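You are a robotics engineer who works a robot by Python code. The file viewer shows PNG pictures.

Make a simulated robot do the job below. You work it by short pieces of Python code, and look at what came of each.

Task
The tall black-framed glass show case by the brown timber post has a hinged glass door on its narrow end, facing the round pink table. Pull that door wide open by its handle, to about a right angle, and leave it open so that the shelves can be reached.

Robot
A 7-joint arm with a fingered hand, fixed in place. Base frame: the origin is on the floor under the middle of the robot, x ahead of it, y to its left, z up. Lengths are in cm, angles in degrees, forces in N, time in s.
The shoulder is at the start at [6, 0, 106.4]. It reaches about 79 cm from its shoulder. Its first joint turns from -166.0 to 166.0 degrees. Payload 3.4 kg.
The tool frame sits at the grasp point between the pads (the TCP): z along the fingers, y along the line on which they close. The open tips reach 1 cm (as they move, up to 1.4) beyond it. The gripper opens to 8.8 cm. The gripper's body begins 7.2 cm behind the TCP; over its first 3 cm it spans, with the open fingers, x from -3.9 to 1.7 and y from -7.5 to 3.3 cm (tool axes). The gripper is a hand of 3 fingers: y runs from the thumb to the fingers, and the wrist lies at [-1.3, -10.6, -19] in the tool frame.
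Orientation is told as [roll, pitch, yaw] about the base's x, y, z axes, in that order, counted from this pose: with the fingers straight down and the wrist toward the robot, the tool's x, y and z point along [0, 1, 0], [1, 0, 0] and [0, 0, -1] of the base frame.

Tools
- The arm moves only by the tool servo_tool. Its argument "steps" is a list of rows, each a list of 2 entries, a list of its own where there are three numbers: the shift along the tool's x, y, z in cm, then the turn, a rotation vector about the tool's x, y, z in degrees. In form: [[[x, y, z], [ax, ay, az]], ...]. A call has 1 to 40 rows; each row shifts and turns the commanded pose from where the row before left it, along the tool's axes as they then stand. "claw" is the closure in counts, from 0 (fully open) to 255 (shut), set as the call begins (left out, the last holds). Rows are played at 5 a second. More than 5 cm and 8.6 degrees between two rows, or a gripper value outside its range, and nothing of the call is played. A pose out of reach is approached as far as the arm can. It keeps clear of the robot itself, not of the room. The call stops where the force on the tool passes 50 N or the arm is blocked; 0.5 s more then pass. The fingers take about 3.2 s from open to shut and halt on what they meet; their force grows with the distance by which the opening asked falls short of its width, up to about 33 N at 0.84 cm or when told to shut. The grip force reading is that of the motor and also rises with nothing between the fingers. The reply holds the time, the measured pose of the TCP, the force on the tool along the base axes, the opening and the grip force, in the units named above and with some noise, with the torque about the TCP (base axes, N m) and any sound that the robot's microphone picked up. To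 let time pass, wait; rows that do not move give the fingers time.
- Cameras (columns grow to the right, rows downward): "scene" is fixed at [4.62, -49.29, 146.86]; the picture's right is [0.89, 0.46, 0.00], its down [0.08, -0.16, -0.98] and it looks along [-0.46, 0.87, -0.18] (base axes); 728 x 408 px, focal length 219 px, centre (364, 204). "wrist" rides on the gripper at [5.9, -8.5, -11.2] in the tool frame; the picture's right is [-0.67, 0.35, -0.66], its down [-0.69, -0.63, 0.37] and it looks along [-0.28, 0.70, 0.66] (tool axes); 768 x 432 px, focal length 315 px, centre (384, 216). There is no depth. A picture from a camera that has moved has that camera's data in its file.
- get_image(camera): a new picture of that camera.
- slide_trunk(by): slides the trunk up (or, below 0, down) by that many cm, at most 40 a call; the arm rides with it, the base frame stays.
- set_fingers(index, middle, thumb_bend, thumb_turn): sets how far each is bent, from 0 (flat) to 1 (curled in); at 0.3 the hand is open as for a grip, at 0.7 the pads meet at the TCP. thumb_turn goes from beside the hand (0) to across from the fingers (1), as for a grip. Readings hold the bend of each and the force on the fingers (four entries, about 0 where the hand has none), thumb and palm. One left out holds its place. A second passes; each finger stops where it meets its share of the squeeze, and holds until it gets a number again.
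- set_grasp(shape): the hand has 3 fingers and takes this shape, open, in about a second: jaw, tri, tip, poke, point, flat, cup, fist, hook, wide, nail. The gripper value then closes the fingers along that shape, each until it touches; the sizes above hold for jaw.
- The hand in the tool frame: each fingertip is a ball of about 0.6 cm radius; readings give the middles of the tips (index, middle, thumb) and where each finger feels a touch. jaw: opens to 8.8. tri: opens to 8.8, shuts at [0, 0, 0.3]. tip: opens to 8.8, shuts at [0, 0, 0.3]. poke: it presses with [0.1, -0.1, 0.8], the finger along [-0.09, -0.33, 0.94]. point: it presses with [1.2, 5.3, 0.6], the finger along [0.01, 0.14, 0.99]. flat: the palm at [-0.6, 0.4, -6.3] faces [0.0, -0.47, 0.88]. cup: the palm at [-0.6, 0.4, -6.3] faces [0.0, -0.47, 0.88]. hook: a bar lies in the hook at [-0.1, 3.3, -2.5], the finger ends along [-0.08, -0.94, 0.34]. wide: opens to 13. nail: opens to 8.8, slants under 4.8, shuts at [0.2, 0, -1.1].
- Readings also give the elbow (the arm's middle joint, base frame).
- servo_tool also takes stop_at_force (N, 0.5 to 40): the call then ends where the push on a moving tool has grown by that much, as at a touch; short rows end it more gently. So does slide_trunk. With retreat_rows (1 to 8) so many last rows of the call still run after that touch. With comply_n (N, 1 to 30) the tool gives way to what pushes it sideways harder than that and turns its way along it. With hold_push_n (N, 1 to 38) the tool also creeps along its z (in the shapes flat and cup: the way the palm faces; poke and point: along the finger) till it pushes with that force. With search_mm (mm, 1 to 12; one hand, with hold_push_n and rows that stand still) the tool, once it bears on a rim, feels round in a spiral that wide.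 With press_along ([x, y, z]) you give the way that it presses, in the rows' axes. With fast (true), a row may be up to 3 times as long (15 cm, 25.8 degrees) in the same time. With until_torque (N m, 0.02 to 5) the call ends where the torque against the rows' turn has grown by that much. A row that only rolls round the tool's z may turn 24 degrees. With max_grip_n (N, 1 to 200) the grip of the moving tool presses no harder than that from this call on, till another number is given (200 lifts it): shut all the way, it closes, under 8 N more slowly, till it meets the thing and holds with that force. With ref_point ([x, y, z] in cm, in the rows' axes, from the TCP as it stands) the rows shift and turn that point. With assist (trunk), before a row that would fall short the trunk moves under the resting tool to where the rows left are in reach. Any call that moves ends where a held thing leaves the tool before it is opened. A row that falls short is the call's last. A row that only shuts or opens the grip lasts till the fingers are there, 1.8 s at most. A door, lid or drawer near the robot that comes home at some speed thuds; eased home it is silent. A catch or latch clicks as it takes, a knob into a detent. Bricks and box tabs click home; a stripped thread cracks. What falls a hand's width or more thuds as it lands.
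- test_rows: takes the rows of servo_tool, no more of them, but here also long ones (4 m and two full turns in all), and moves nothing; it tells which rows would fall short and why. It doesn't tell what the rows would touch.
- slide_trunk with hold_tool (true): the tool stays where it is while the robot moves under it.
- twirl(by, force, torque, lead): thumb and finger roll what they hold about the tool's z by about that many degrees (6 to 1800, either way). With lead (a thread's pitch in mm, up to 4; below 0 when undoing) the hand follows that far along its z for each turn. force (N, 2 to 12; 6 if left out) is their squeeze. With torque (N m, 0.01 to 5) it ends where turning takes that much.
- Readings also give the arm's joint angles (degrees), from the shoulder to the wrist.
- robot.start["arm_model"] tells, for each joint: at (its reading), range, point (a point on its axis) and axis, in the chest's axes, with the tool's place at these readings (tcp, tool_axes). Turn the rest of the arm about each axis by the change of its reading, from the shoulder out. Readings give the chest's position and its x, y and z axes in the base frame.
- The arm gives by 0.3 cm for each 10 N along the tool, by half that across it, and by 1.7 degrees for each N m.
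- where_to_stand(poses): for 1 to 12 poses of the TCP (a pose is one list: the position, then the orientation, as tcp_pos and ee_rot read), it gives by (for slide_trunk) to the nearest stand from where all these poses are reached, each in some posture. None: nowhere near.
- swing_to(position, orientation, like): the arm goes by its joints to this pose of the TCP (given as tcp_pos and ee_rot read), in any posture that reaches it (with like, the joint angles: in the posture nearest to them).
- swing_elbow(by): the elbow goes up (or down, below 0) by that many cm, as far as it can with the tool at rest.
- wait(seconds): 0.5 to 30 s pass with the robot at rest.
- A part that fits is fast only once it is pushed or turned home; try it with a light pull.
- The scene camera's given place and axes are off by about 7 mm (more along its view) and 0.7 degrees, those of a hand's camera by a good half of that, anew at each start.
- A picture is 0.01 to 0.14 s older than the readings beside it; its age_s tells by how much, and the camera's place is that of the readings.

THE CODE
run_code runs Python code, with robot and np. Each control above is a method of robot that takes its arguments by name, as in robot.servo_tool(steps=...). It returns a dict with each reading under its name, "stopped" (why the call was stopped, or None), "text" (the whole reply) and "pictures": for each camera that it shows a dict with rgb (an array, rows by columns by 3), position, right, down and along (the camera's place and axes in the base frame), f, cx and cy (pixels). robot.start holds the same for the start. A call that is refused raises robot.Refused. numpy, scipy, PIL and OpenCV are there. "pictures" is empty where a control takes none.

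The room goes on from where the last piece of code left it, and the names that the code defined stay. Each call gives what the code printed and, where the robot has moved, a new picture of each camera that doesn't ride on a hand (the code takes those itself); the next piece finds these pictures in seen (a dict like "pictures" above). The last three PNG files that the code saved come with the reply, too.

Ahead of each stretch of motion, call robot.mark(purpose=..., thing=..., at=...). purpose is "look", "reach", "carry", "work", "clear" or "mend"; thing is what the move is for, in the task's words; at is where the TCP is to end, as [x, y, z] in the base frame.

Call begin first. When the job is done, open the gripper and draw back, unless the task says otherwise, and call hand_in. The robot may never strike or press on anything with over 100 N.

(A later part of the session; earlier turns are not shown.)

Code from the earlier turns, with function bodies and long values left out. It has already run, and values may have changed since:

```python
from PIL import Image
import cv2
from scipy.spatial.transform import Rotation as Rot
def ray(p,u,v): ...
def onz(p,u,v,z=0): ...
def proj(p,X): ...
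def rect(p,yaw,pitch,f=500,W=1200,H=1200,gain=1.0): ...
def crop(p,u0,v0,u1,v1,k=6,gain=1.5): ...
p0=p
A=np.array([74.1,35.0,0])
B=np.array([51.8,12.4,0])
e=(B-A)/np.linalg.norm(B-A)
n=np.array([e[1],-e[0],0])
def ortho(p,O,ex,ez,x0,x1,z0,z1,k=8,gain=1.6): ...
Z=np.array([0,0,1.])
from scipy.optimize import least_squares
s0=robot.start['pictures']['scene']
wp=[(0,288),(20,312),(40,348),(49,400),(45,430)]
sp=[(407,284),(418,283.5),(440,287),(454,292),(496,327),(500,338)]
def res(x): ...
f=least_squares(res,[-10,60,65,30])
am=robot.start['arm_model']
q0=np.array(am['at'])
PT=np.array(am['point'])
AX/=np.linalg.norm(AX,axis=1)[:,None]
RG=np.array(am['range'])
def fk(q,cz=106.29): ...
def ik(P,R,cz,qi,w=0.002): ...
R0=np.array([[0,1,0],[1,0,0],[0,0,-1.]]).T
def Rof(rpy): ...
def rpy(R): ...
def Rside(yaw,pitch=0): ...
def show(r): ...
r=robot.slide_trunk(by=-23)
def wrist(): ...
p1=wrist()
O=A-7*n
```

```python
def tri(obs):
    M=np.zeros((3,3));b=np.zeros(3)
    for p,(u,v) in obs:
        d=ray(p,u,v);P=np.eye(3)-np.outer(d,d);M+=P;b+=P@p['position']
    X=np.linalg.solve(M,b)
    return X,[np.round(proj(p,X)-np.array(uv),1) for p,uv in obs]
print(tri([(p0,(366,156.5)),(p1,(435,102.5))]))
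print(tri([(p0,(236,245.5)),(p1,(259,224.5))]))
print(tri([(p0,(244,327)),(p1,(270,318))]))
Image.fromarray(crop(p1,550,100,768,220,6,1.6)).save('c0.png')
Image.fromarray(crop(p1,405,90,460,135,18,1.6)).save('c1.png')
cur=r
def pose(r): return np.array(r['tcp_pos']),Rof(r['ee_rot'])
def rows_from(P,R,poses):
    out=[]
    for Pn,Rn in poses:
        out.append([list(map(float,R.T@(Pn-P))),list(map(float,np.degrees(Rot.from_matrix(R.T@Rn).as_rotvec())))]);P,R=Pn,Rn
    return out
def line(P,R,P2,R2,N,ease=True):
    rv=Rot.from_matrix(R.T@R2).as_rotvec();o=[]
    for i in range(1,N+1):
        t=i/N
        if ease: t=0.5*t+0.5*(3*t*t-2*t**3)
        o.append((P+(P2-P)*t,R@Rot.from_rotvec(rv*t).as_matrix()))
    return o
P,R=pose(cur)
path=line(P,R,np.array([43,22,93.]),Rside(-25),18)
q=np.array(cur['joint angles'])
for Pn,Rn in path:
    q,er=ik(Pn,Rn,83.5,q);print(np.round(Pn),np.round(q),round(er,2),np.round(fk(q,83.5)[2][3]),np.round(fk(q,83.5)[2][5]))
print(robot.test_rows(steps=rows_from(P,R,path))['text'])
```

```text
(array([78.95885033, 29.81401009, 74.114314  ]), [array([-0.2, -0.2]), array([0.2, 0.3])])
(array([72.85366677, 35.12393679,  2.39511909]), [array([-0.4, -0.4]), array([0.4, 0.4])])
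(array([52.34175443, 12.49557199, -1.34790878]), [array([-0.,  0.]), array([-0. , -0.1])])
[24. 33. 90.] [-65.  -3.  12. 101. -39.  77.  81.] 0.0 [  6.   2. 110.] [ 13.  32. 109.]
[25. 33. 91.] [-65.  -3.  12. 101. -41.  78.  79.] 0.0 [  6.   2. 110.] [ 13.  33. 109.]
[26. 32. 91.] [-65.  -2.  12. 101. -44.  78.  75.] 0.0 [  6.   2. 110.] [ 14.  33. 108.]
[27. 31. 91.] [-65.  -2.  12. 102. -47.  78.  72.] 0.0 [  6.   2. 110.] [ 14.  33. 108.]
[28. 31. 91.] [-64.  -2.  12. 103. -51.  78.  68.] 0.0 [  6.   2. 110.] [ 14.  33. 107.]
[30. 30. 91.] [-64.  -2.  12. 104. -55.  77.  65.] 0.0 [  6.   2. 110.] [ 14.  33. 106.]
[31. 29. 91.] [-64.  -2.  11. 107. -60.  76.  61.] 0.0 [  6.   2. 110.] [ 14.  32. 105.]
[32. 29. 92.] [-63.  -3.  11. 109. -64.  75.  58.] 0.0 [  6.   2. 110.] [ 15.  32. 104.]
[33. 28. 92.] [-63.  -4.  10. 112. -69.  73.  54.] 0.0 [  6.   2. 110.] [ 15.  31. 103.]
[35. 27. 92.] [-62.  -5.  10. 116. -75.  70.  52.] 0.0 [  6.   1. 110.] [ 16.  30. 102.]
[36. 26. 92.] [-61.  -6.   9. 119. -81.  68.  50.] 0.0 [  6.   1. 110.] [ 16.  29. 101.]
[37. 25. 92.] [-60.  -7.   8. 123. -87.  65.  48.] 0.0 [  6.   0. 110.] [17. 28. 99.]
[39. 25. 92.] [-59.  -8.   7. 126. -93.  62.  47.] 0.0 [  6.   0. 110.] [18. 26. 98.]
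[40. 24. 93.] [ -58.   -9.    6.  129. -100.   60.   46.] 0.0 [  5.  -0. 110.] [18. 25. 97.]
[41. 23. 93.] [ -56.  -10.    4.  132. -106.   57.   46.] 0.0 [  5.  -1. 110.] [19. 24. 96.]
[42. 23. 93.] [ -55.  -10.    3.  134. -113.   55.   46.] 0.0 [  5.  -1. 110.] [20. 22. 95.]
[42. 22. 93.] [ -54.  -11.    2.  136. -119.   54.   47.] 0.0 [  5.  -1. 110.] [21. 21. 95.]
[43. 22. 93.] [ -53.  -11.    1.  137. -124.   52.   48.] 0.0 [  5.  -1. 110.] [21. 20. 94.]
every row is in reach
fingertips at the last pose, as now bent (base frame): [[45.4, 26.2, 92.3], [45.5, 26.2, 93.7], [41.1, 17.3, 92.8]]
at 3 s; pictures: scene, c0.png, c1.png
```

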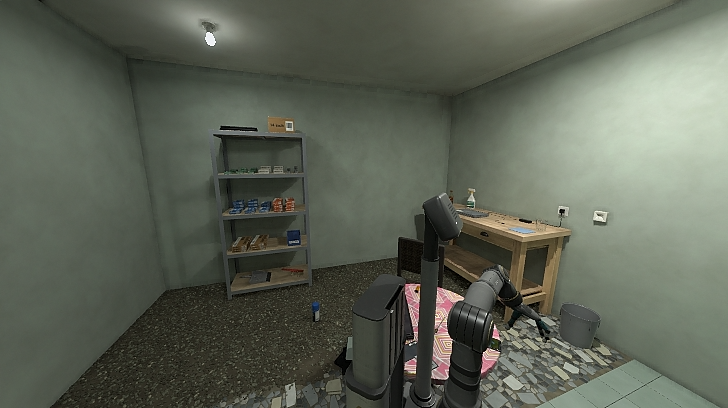

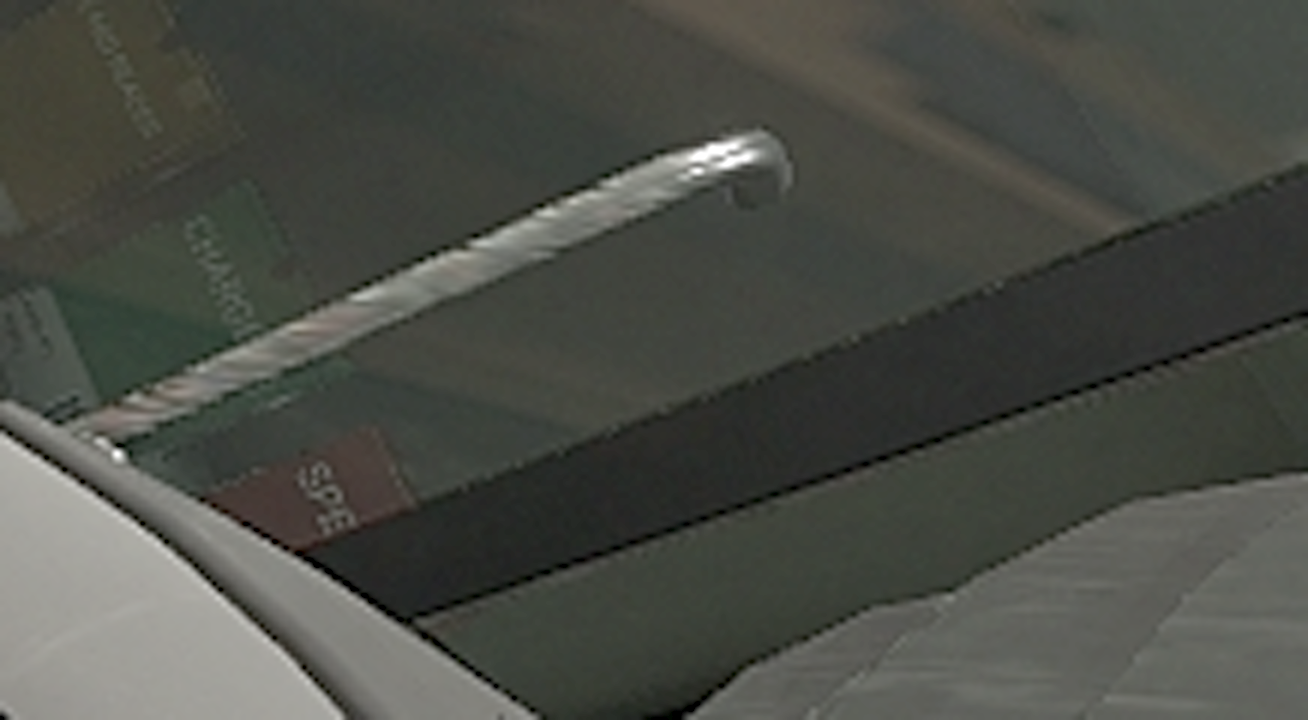

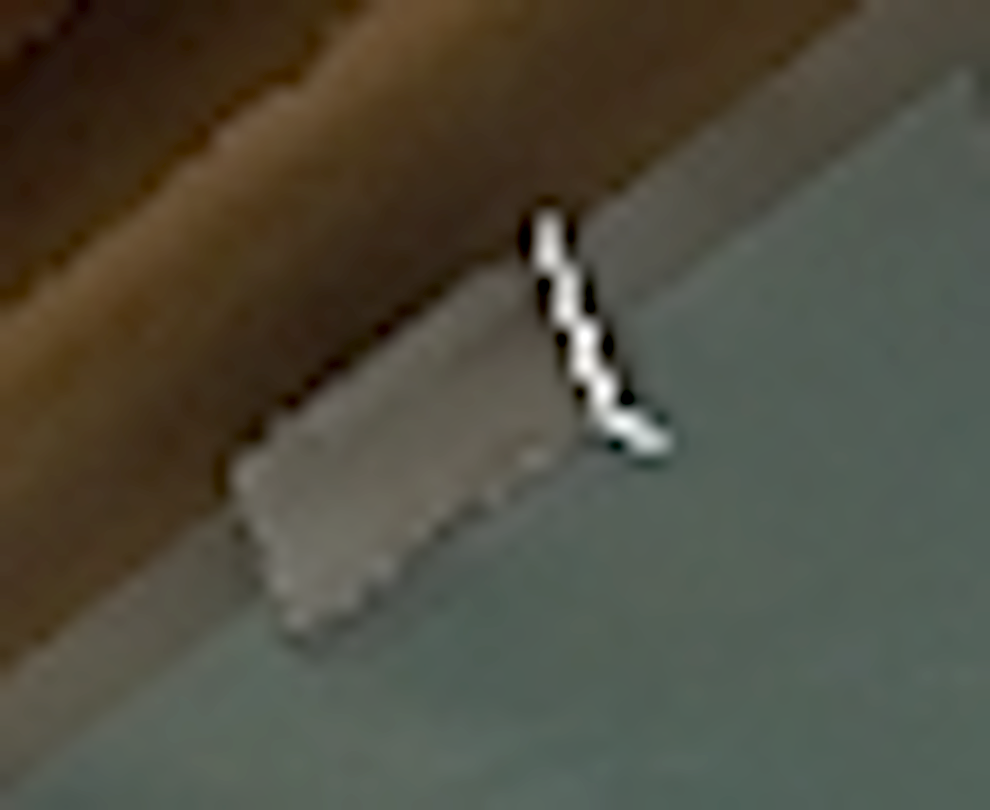

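```python
robot.mark(purpose='reach',thing='handle of the show case door',at=[45,19,93])
P,R=pose(cur)
path=line(P,R,np.array([45,19,93.]),Rside(-22),17)
cur=robot.servo_tool(steps=rows_from(P,R,path),claw=110);show(cur)
p2=wrist();r2=cur
Image.fromarray(crop(p2,0,0,768,432,2,1.4)).save('w2.png')
Image.fromarray(np.hstack([ortho(pp,O,e,Z,-10,40,60,120,k=14,gain=1.7) for pp in (p1,p2)])).save('o2.png')
```

```text
{'stopped': None, 't': 7.2, 'tcp_pos': [44.92, 18.87, 92.88], 'ee_rot': [-89.8, 0.2, 67.9], 'ft_force': [0.4, -0.9, 0.8], 'moment': [-0.01, -0.01, 0.0], 'grip_width': 5.03, 'finger_force': 0.0, 'shape': 'jaw', 'bend': [0.47, 0.47, 0.47, 1.0], 'finger forces': [0.0, 0.0, 0.0, 0.0, 0.0, 0.0], 'fingertips': [[0.52, 2.96, 0.34], [-0.89, 3.08, 0.3], [-0.04, -3.12, 0.29]], 'joint angles': [-46.4, -15.4, -3.5, 140.7, -137.4, 44.2, 55.7], 'elbow': [3.72, -2.78, 109.66], "joints allow a turn about the tool's z of": [120.0, -20.0], 'trunk travel left (down, up)': [-30.7, 28.3], 'chest position': [-0.06, 0.03, 83.53]}
at 7 s; pictures: scene, w2.png, o2.png
```

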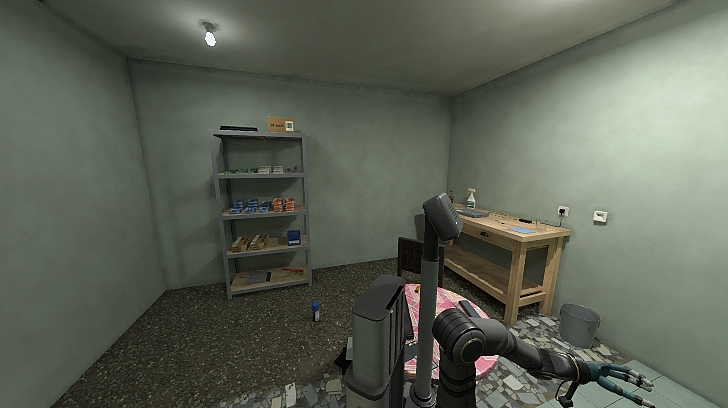

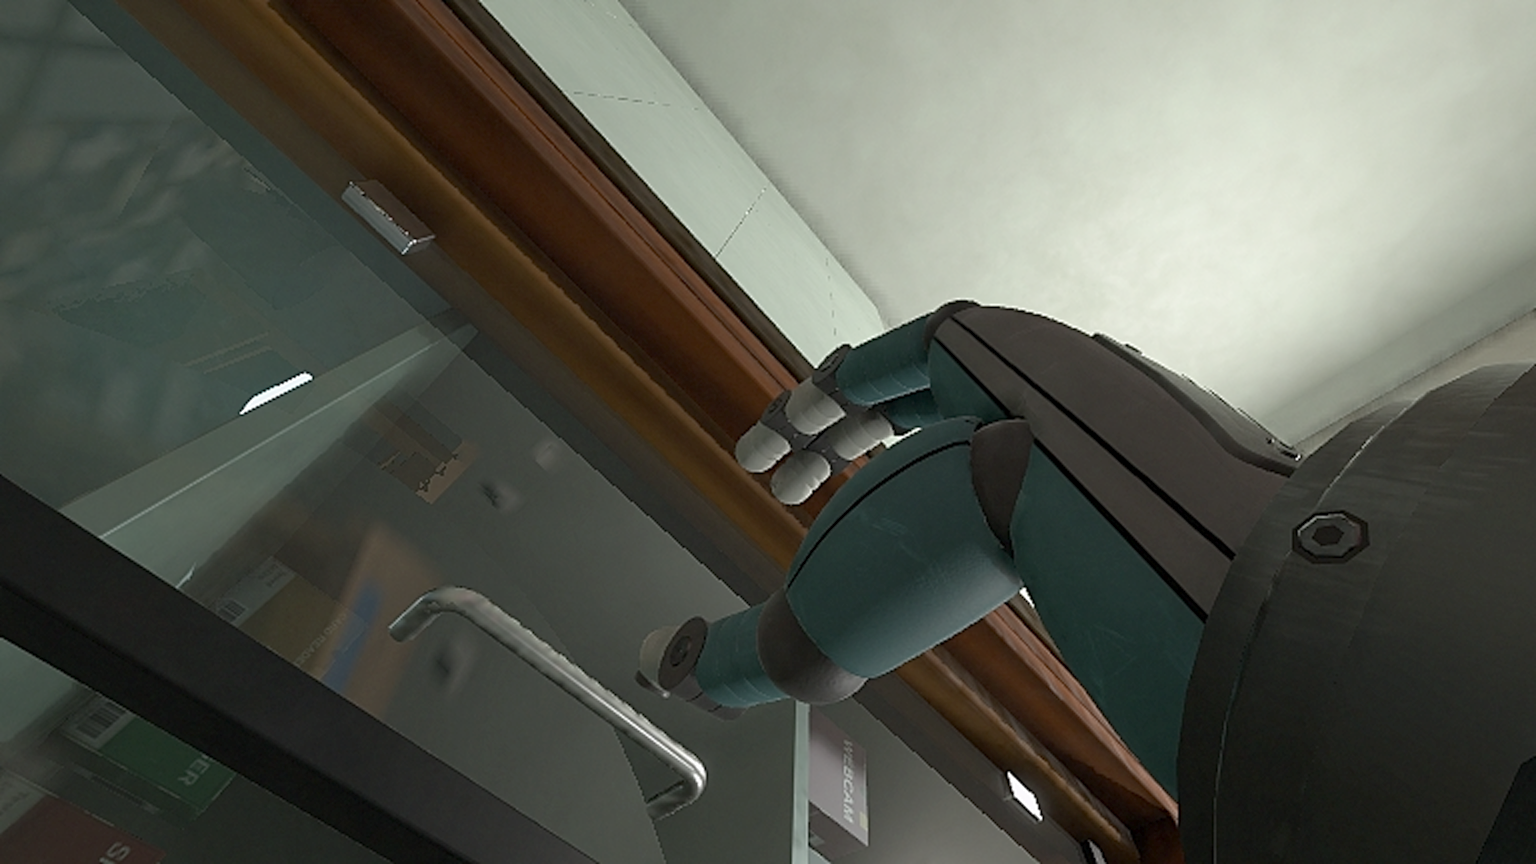

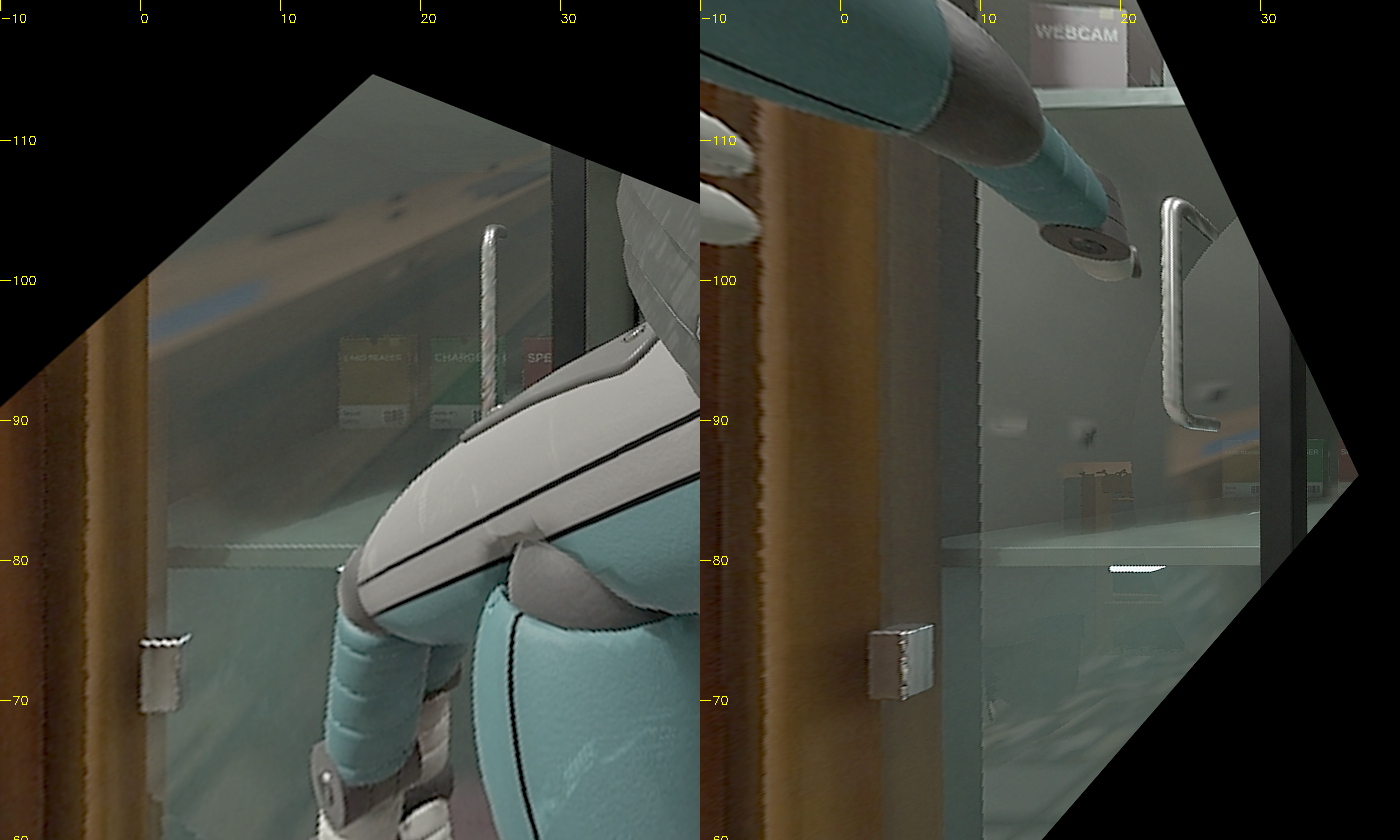

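```python
Image.fromarray(np.hstack([ortho(pp,O,e,Z,19,35,85,108,k=40,gain=1.7) for pp in (p1,p2)])).save('o2.png')
Image.fromarray(np.hstack([ortho(pp,O,e,Z,-4,10,66,80,k=36,gain=1.7) for pp in (p0,p1,p2)])).save('o3.png')
P,R=pose(cur)
a=ortho(p2,P,R[:,2],R[:,1],-14,4,-11,9,k=36,gain=1.6)
b=ortho(seen['scene'],P,R[:,2],R[:,1],-24,4,-16,12,k=720/28,gain=1.6)
Image.fromarray(np.hstack([a[:720],b[:720]])).save('h.png')
for pp in (p0,p1,p2): print(pp['position'],(pp['position']-O)@e,(pp['position']-O)@n)
for t in cur['fingertips']: print(proj(p2,P+R@np.array(t))*2)
```

```text
[ 15.2   39.27 124.49] 38.329938434231856 51.92503444214589
[ 15.22  39.37 101.53] 38.24470955935345 51.98103478934982
[31.27 15.14 87.07] 44.21901431676729 23.53805529237127
[769.23252134 454.42621274]
[805.36318927 485.10596304]
[687.19625046 663.54724338]
at 7 s; pictures: o2.png, o3.png, h.png
```

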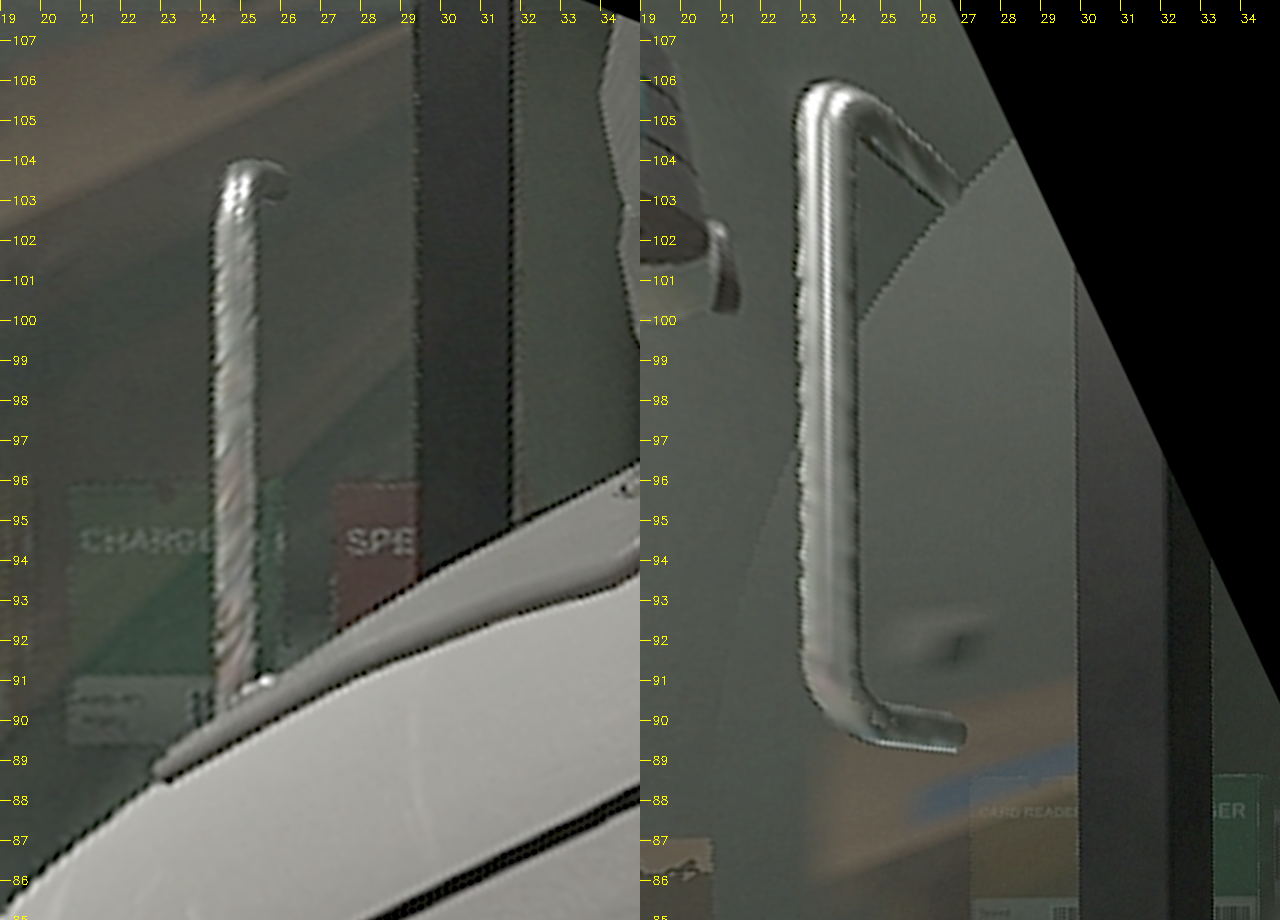

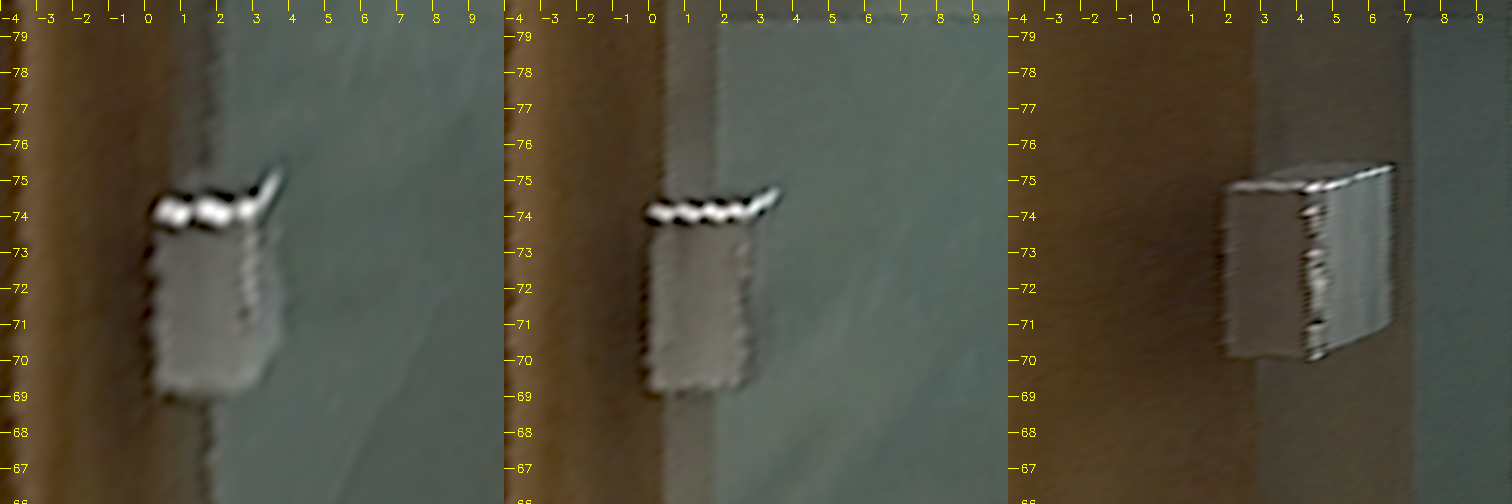

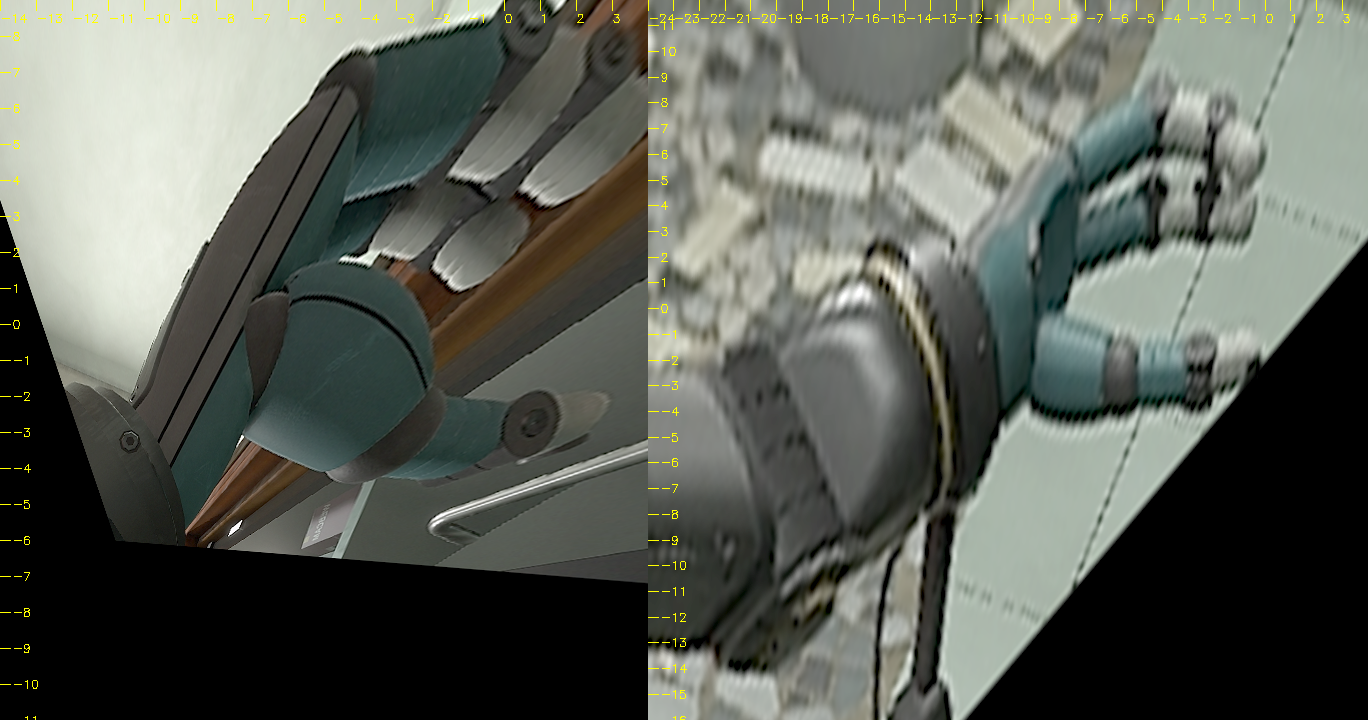

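```python
H0=O+25.4*e+2.0*n; C=O-0.5*e-2.2*n
print(H0,C)
def Hof(th,z=96.5):
    v=Rot.from_euler('z',-th,degrees=True).apply(H0-C);X=C+v;X[2]=z;return X
Rg=Rside(-34)
for cz in (83.5,97):
    q=np.array(cur['joint angles'])
    q,er=ik(Hof(0)-4.5*Rg[:,2],Rg,cz,q);print('pre',np.round(q),er)
    for th in range(0,81,10):
        q,er=ik(Hof(th)+0.7*Rg[:,2],Rg,cz,q);f_=fk(q,cz)[2]
        print(cz,th,np.round(Hof(th),1),np.round(q),round(er,2),np.round(f_[3]),round(np.linalg.norm(f_[5]-f_[1]),1))
print(robot.where_to_stand(poses=[list(map(float,np.r_[Hof(t),rpy(Rg)])) for t in (0,30,60,70,73)])['text'])
P,R=pose(cur)
path=line(P,R,Hof(0)-4.5*Rg[:,2],Rg,8)+[(Hof(t),Rg) for t in range(0,82,3)]
print(robot.test_rows(steps=rows_from(P,R,path))['text'])
```

```text
[59.81896658 13.40805511  0.        ] [80.9998853  28.89413537  0.        ]
pre [ -41.    2.   -9.  116. -130.   39.   48.] 0.0006234520120399796
83.5 0 [59.8 13.4 96.5] [ -36.    8.  -12.  110. -140.   33.   56.] 0.0 [ 12.   3. 109.] 38.7
83.5 10 [57.5 17.3 96.5] [ -40.    7.   -9.  110. -130.   38.   48.] 0.0 [ 11.   4. 109.] 38.5
83.5 20 [55.8 21.6 96.5] [ -44.    9.   -6.  107. -122.   43.   41.] 0.0 [ 12.   5. 109.] 39.5
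83.5 30 [54.9 26.1 96.5] [ -48.   14.   -3.  101. -115.   47.   36.] 0.0 [ 13.   7. 108.] 41.7
83.5 40 [54.8 30.6 96.5] [ -50.   21.   -1.   92. -110.   50.   30.] 0.0 [ 14.   9. 107.] 44.8
83.5 50 [55.5 35.2 96.5] [ -52.   30.    0.   79. -106.   52.   24.] 0.0 [ 16.  12. 104.] 48.5
83.5 60 [57.  39.5 96.5] [ -53.   41.    2.   61. -101.   53.   15.] 0.0 [ 18.  16. 101.] 52.7
83.5 70 [59.2 43.5 96.5] [-53.  61.   7.  28. -95.  53.  -2.] 0.0 [20. 20. 93.] 57.1
83.5 80 [62.1 47.1 96.5] [-53.  69.   8.  14. -92.  48.  -8.] 3.36 [21. 21. 90.] 57.5
pre [ -39.   20.   -7.  123. -145.   57.   72.] 0.0006933894274251058
97 0 [59.8 13.4 96.5] [ -33.   24.  -10.  117. -153.   52.   77.] 0.0 [ 18.   7. 119.] 36.0
97 10 [57.5 17.3 96.5] [ -38.   23.   -7.  117. -144.   55.   71.] 0.0 [ 17.   8. 120.] 35.7
97 20 [55.8 21.6 96.5] [ -43.   25.   -4.  115. -136.   57.   65.] 0.0 [ 17.   9. 119.] 36.9
97 30 [54.9 26.1 96.5] [ -46.   29.   -2.  108. -129.   59.   59.] 0.0 [ 17.  11. 118.] 39.2
97 40 [54.8 30.6 96.5] [ -49.   34.    0.   99. -123.   60.   53.] 0.0 [ 17.  13. 117.] 42.5
97 50 [55.5 35.2 96.5] [ -51.   42.    2.   87. -119.   60.   46.] 0.0 [ 18.  15. 114.] 46.4
97 60 [57.  39.5 96.5] [ -52.   51.    3.   70. -115.   58.   37.] 0.0 [ 20.  18. 111.] 50.7
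97 70 [59.2 43.5 96.5] [ -52.   64.    6.   46. -110.   56.   24.] 0.0 [ 21.  20. 105.] 55.3
97 80 [62.1 47.1 96.5] [ -53.   82.    8.   14. -103.   50.    7.] 1.97 [21. 21. 97.] 57.5
by: None
would fall short: row 33, 34, 35, 36 (row 33: the arm is stretched; short by 0.5 cm and 0.0 degrees; no clear posture reaches the last pose from here; with assist the robot looks for a place from which the rows are in reach)
fingertips at the last pose, as now bent (base frame): [[64.6, 49.7, 96.0], [64.5, 49.8, 97.4], [61.0, 44.6, 96.5]]
at 7 s; pictures: scene
```

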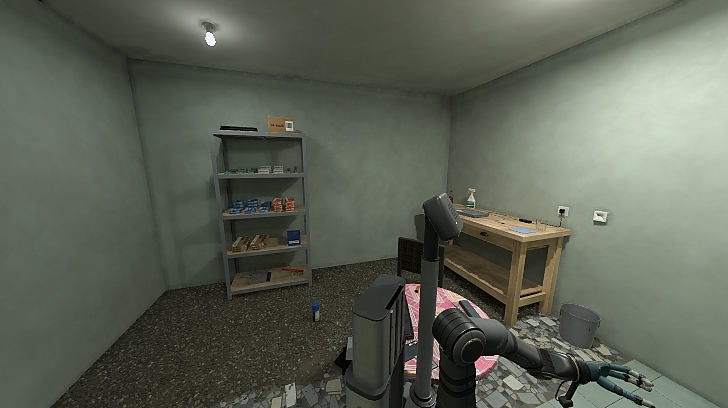

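```python
robot.mark(purpose='reach',thing='handle of the show case door',at=list(map(float,np.round(Hof(0),1))))
P,R=pose(cur)
path=line(P,R,Hof(0)-4.0*Rg[:,2],Rg,8)
cur=robot.servo_tool(steps=rows_from(P,R,path),claw=135);show(cur)
cur=robot.slide_trunk(by=12,hold_tool=True);show(cur)
p3=wrist();r3=cur
Image.fromarray(crop(p3,0,0,768,432,2,1.4)).save('w3.png')
Image.fromarray(np.hstack([ortho(pp,O,e,Z,19,35,85,108,k=40,gain=1.7) for pp in (p2,p3)])).save('o2.png')
for pp in (p2,p3): print(pp['position'],(pp['position']-O)@e,(pp['position']-O)@n)
```

```text
{'stopped': None, 't': 10.0, 'tcp_pos': [56.79, 15.72, 96.42], 'ee_rot': [-89.9, 0.1, 56.3], 'ft_force': [-0.1, 0.0, -0.4], 'moment': [-0.02, -0.01, 0.0], 'grip_width': 3.92, 'finger_force': 0.0, 'shape': 'jaw', 'bend': [0.51, 0.51, 0.52, 1.0], 'finger forces': [0.0, 0.0, 0.0, 0.0, 0.0, 0.1], 'fingertips': [[0.53, 2.71, 0.38], [-0.93, 2.65, 0.4], [-0.02, -2.64, 0.29]], 'joint angles': [-39.7, 3.2, -9.1, 114.6, -131.5, 38.0, 49.0], 'elbow': [10.34, 2.6, 109.26], "joints allow a turn about the tool's z of": [150.0, -10.0], 'trunk travel left (down, up)': [-30.7, 28.3], 'chest position': [-0.03, 0.04, 83.53]}
{'stopped': None, 't': 12.4, 'tcp_pos': [56.82, 15.62, 96.41], 'ee_rot': [-90.0, 0.1, 56.3], 'ft_force': [0.3, 0.6, 0.0], 'moment': [-0.06, 0.01, -0.01], 'grip_width': 3.92, 'finger_force': 0.1, 'shape': 'jaw', 'bend': [0.51, 0.51, 0.52, 1.0], 'finger forces': [0.0, 0.0, 0.0, 0.0, 0.0, 0.1], 'fingertips': [[0.53, 2.71, 0.38], [-0.93, 2.65, 0.4], [-0.02, -2.64, 0.29]], 'joint angles': [-41.2, 18.2, -11.2, 121.8, -145.0, 53.3, 71.3], 'elbow': [15.03, 6.68, 119.17], 'trunk travel left (down, up)': [-42.7, 16.3], 'chest position': [-0.08, 0.02, 95.5]}
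[31.27 15.14 87.07] 44.21901431676729 23.53805529237127
[42.56 15.   90.57] 36.38895002208958 15.403327691448585
at 12 s; pictures: scene, w3.png, o2.png
```

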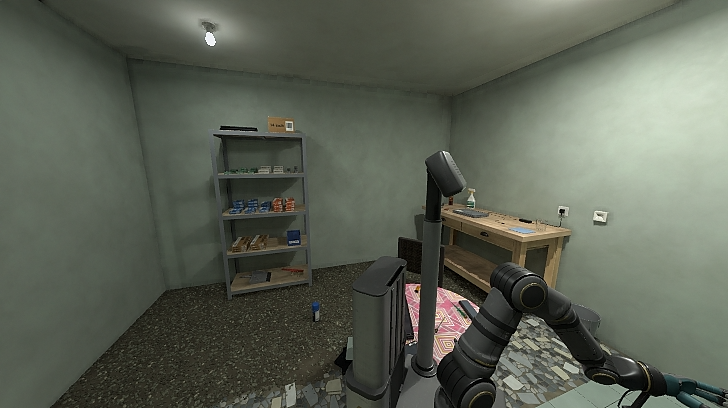

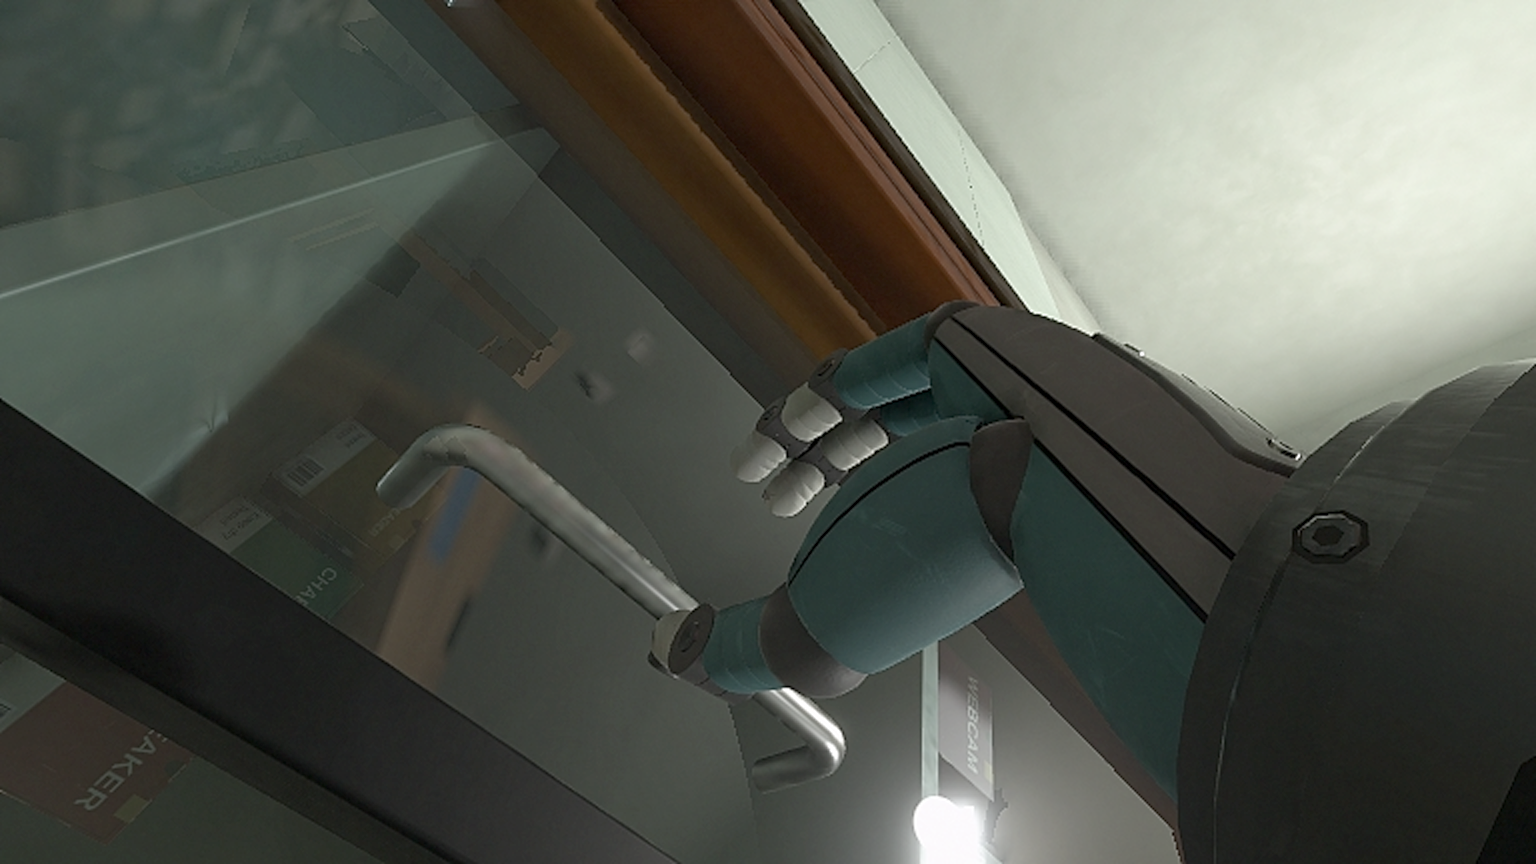

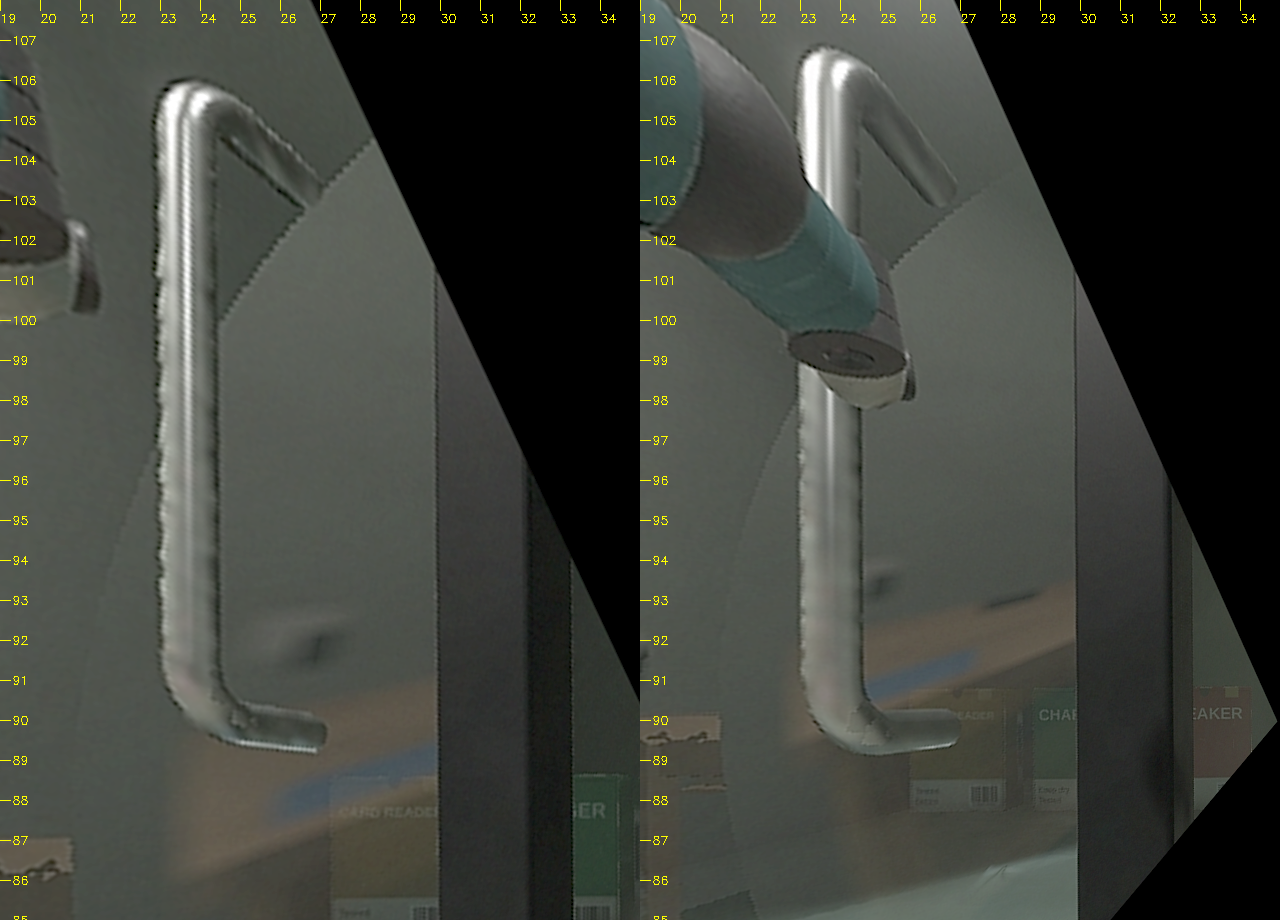

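```python
H0=O+25.7*e+2.4*n
P,R=pose(cur);print(R.T@(Hof(0)-P))
G=Hof(0)+0.8*Rg[:,2]
robot.mark(purpose='reach',thing='handle of the show case door',at=list(map(float,np.round(G,1))))
cur=robot.servo_tool(steps=rows_from(P,R,line(P,R,G,Rg,5)),stop_at_force=6);show(cur)
if cur['stopped'] is None:
    p4a=wrist()
    cur=robot.servo_tool(steps=[[[0,0,0],[0,0,0]]],claw=255);show(cur)
p4=wrist();r4=cur
Image.fromarray(crop(p4,0,0,768,432,2,1.4)).save('w4.png')
Image.fromarray(np.hstack([ortho(pp,O,e,Z,19,35,85,110,k=40,gain=1.7) for pp in (p3,p4)])).save('o2.png')
for pp in (p3,p4): print(pp['position'],(pp['position']-O)@e,(pp['position']-O)@n)
```

```text
[-0.0893103  -0.39524788  3.27271014]
{'stopped': None, 't': 14.7, 'tcp_pos': [59.83, 13.14, 96.49], 'ee_rot': [-90.2, -0.3, 55.6], 'ft_force': [0.8, -0.1, -0.1], 'moment': [-0.03, -0.01, -0.03], 'grip_width': 3.92, 'finger_force': 0.1, 'shape': 'jaw', 'bend': [0.51, 0.51, 0.52, 1.0], 'finger forces': [0.0, 0.1, 0.0, 0.0, 0.0, 0.1], 'fingertips': [[0.53, 2.71, 0.38], [-0.93, 2.65, 0.4], [-0.02, -2.64, 0.29]], 'joint angles': [-36.8, 21.1, -12.9, 117.8, -151.0, 50.7, 75.7], 'elbow': [16.43, 6.83, 118.63], "joints allow a turn about the tool's z of": [130.0, -30.0], 'trunk travel left (down, up)': [-42.7, 16.3], 'chest position': [-0.08, 0.02, 95.48]}
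{'stopped': None, 't': 16.7, 'tcp_pos': [59.64, 12.8, 96.44], 'ee_rot': [-90.3, -0.3, 55.7], 'ft_force': [-7.1, -7.1, -0.2], 'mean force': [-1.47, -1.69, -0.13], 'moment': [0.0, -0.03, 0.14], 'grip_width': 0.11, 'finger_force': 32.9, 'shape': 'jaw', 'bend': [0.73, 0.73, 0.69, 1.0], 'finger forces': [1.9, 0.0, 0.0, 0.0, 6.6, 0.1], 'fingertips': [[0.62, -0.26, 0.05], [-0.86, -0.11, 0.14], [-0.09, -0.12, -0.12]], 'touch': [[0.66, 0.37, -1.56], None, [0.0, -0.54, -1.77]], 'joint angles': [-36.7, 20.9, -13.0, 118.3, -151.4, 50.9, 76.0], 'elbow': [16.39, 6.59, 118.65], "joints allow a turn about the tool's z of": [130.0, -30.0], 'trunk travel left (down, up)': [-42.7, 16.3], 'chest position': [-0.19, -0.05, 95.37]}
[42.56 15.   90.57] 36.38895002208958 15.403327691448585
[45.49 12.26 90.62] 36.28139030009779 11.393224088521968
at 17 s; pictures: scene, w4.png, o2.png
```

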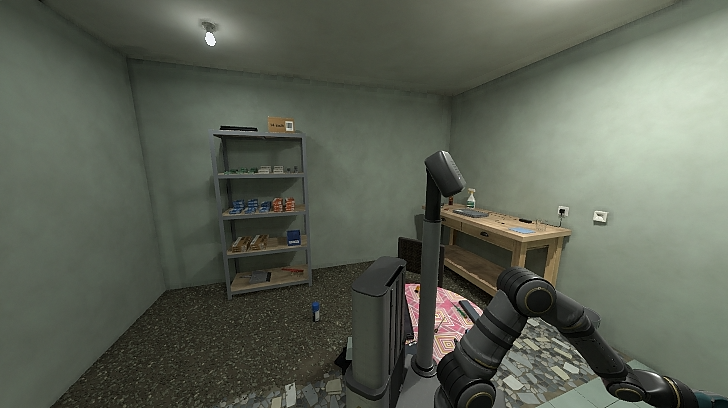

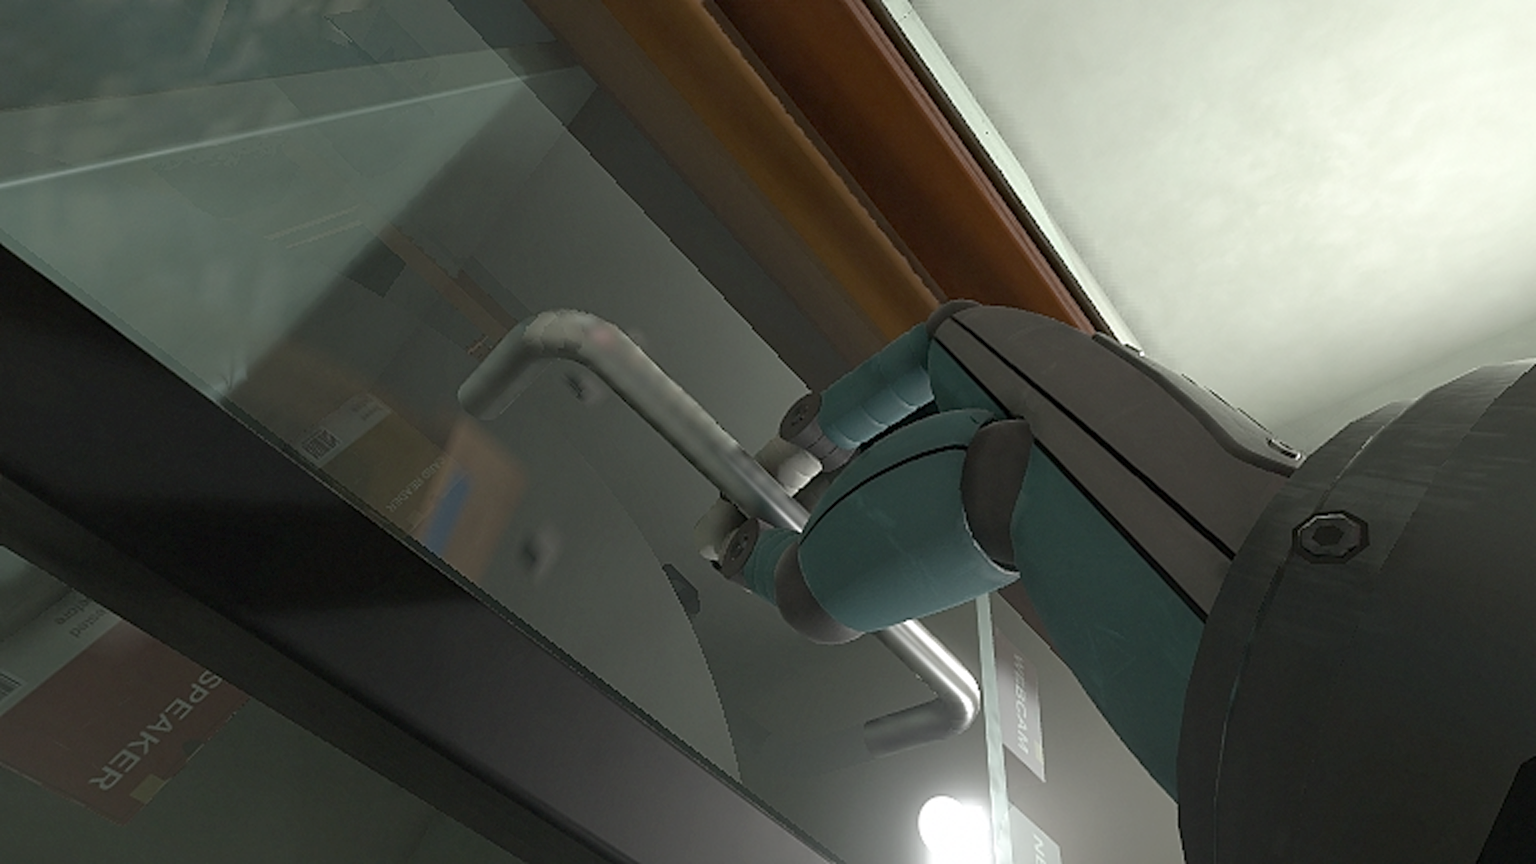

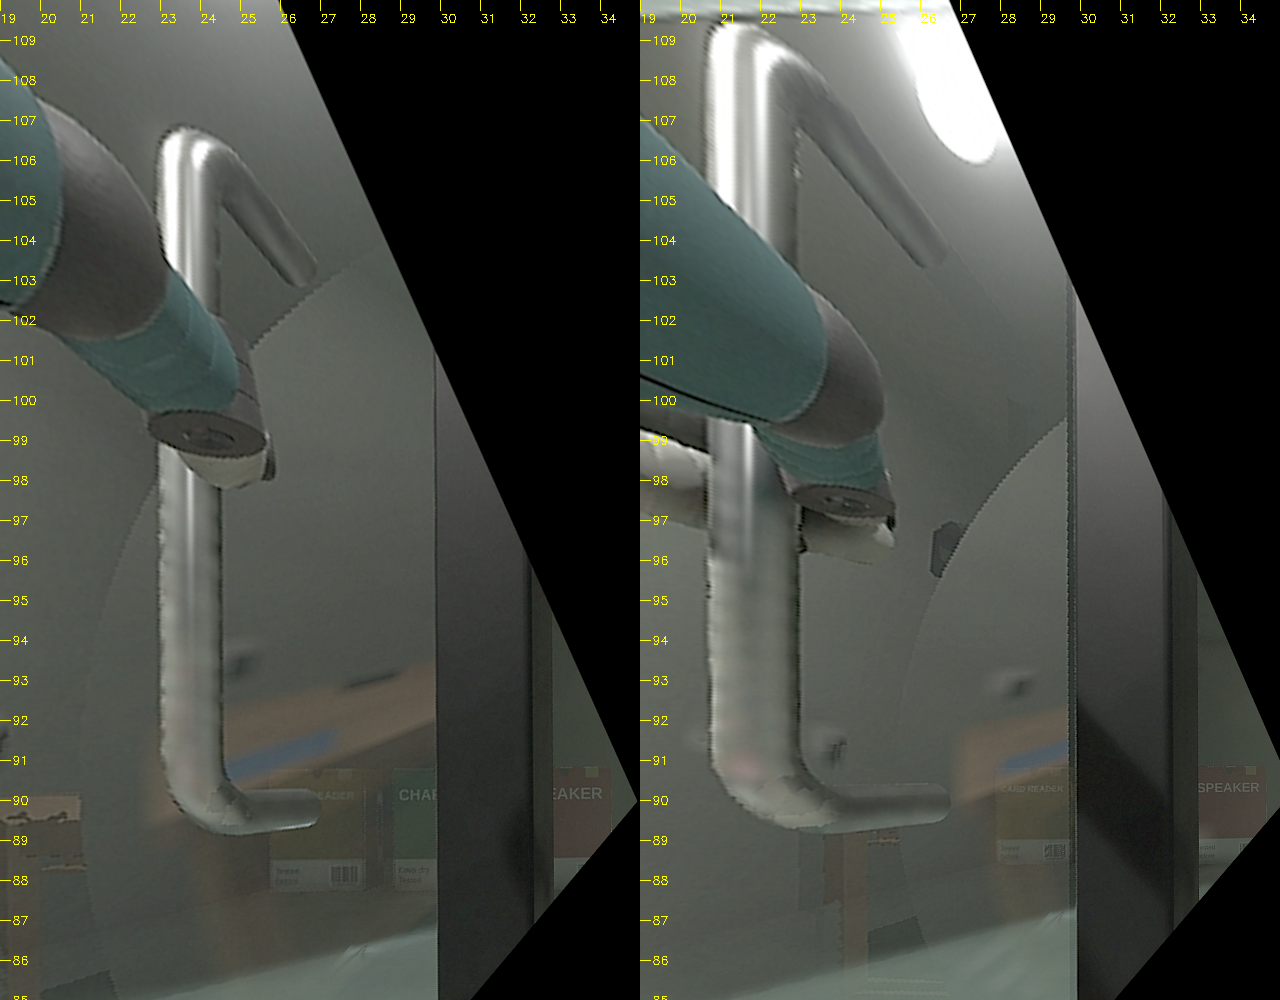

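```python
ims=[ortho(pp,O,e,Z,-3,35,76,96,k=24,gain=2.0) for pp in (p1,p2,p3,p4a)]
Image.fromarray(np.vstack([np.hstack(ims[:2]),np.hstack(ims[2:])])).save('o2.png')
from scipy.ndimage import gaussian_filter1d
from scipy.signal import find_peaks
def edges(pp,x0,x1,z0,z1,k=40):
    xs=np.arange(x0,x1,1/k);zs=np.arange(z0,z1,1/10)
    X,Z_=np.meshgrid(xs,zs);D=O+X[...,None]*e+Z_[...,None]*Z-pp['position'];z=D@pp['along']
    mx=pp['cx']+pp['f']*(D@pp['right'])/z;my=pp['cy']+pp['f']*(D@pp['down'])/z
    im=cv2.remap(pp['rgb'].astype('f4'),mx.astype('f4'),my.astype('f4'),cv2.INTER_LINEAR)[...,2].mean(0)
    g=gaussian_filter1d(im,3,order=1);i,_=find_peaks(abs(g),height=0.25*abs(g).max())
    return [(round(xs[j],2),round(float(g[j]),1)) for j in i]
for nm,pp in dict(p1=p1,p2=p2,p3=p3,p4a=p4a,p4=p4).items():
    print(nm,round((pp['position']-O)@e,2),round((pp['position']-O)@n,2),'left',edges(pp,-2,9,83,92),'bar',edges(pp,20,27,93,95.5),'post',edges(pp,28,34,93,96))
```

```text
p1 38.24 51.98 left [(np.float64(0.52), 1.1)] bar [(np.float64(24.37), 6.3), (np.float64(25.3), -4.0)] post [(np.float64(28.27), 0.4), (np.float64(28.45), -0.4), (np.float64(28.87), 0.9), (np.float64(29.15), 0.5), (np.float64(29.35), -1.2), (np.float64(29.6), 0.7), (np.float64(30.0), 0.4), (np.float64(30.2), 0.3), (np.float64(30.4), 0.3), (np.float64(30.6), 0.4), (np.float64(30.77), 0.3), (np.float64(31.82), 1.2), (np.float64(33.6), 0.5), (np.float64(33.77), 0.4)]
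p2 44.22 23.54 left [(np.float64(2.8), 0.4), (np.float64(3.6), 0.2), (np.float64(7.12), 0.2)] bar [(np.float64(23.02), 8.0), (np.float64(23.35), -2.1), (np.float64(23.82), -2.5), (np.float64(24.25), -2.7), (np.float64(24.5), 2.1)] post [(np.float64(29.87), -2.2), (np.float64(32.12), -1.5)]
p3 36.39 15.4 left [(np.float64(2.77), 0.4), (np.float64(3.77), 0.2), (np.float64(8.02), 0.3)] bar [(np.float64(23.02), 6.2), (np.float64(23.4), -2.2), (np.float64(24.37), -2.4), (np.float64(24.57), 1.7)] post [(np.float64(29.85), -1.9), (np.float64(32.12), -1.3)]
p4a 35.96 11.38 left [(np.float64(3.87), 0.4), (np.float64(5.12), 0.2)] bar [(np.float64(22.12), 6.6), (np.float64(22.5), -1.7), (np.float64(23.85), -2.5), (np.float64(24.1), 2.6)] post [(np.float64(29.97), -3.2), (np.float64(32.2), -1.7)]
p4 36.28 11.39 left [(np.float64(3.67), 0.3), (np.float64(4.95), 0.2)] bar [(np.float64(20.72), 6.0), (np.float64(21.05), -2.1), (np.float64(22.7), -2.3), (np.float64(23.0), 3.9)] post [(np.float64(29.67), -3.1), (np.float64(32.12), -1.6)]
at 17 s; pictures: o2.png
```

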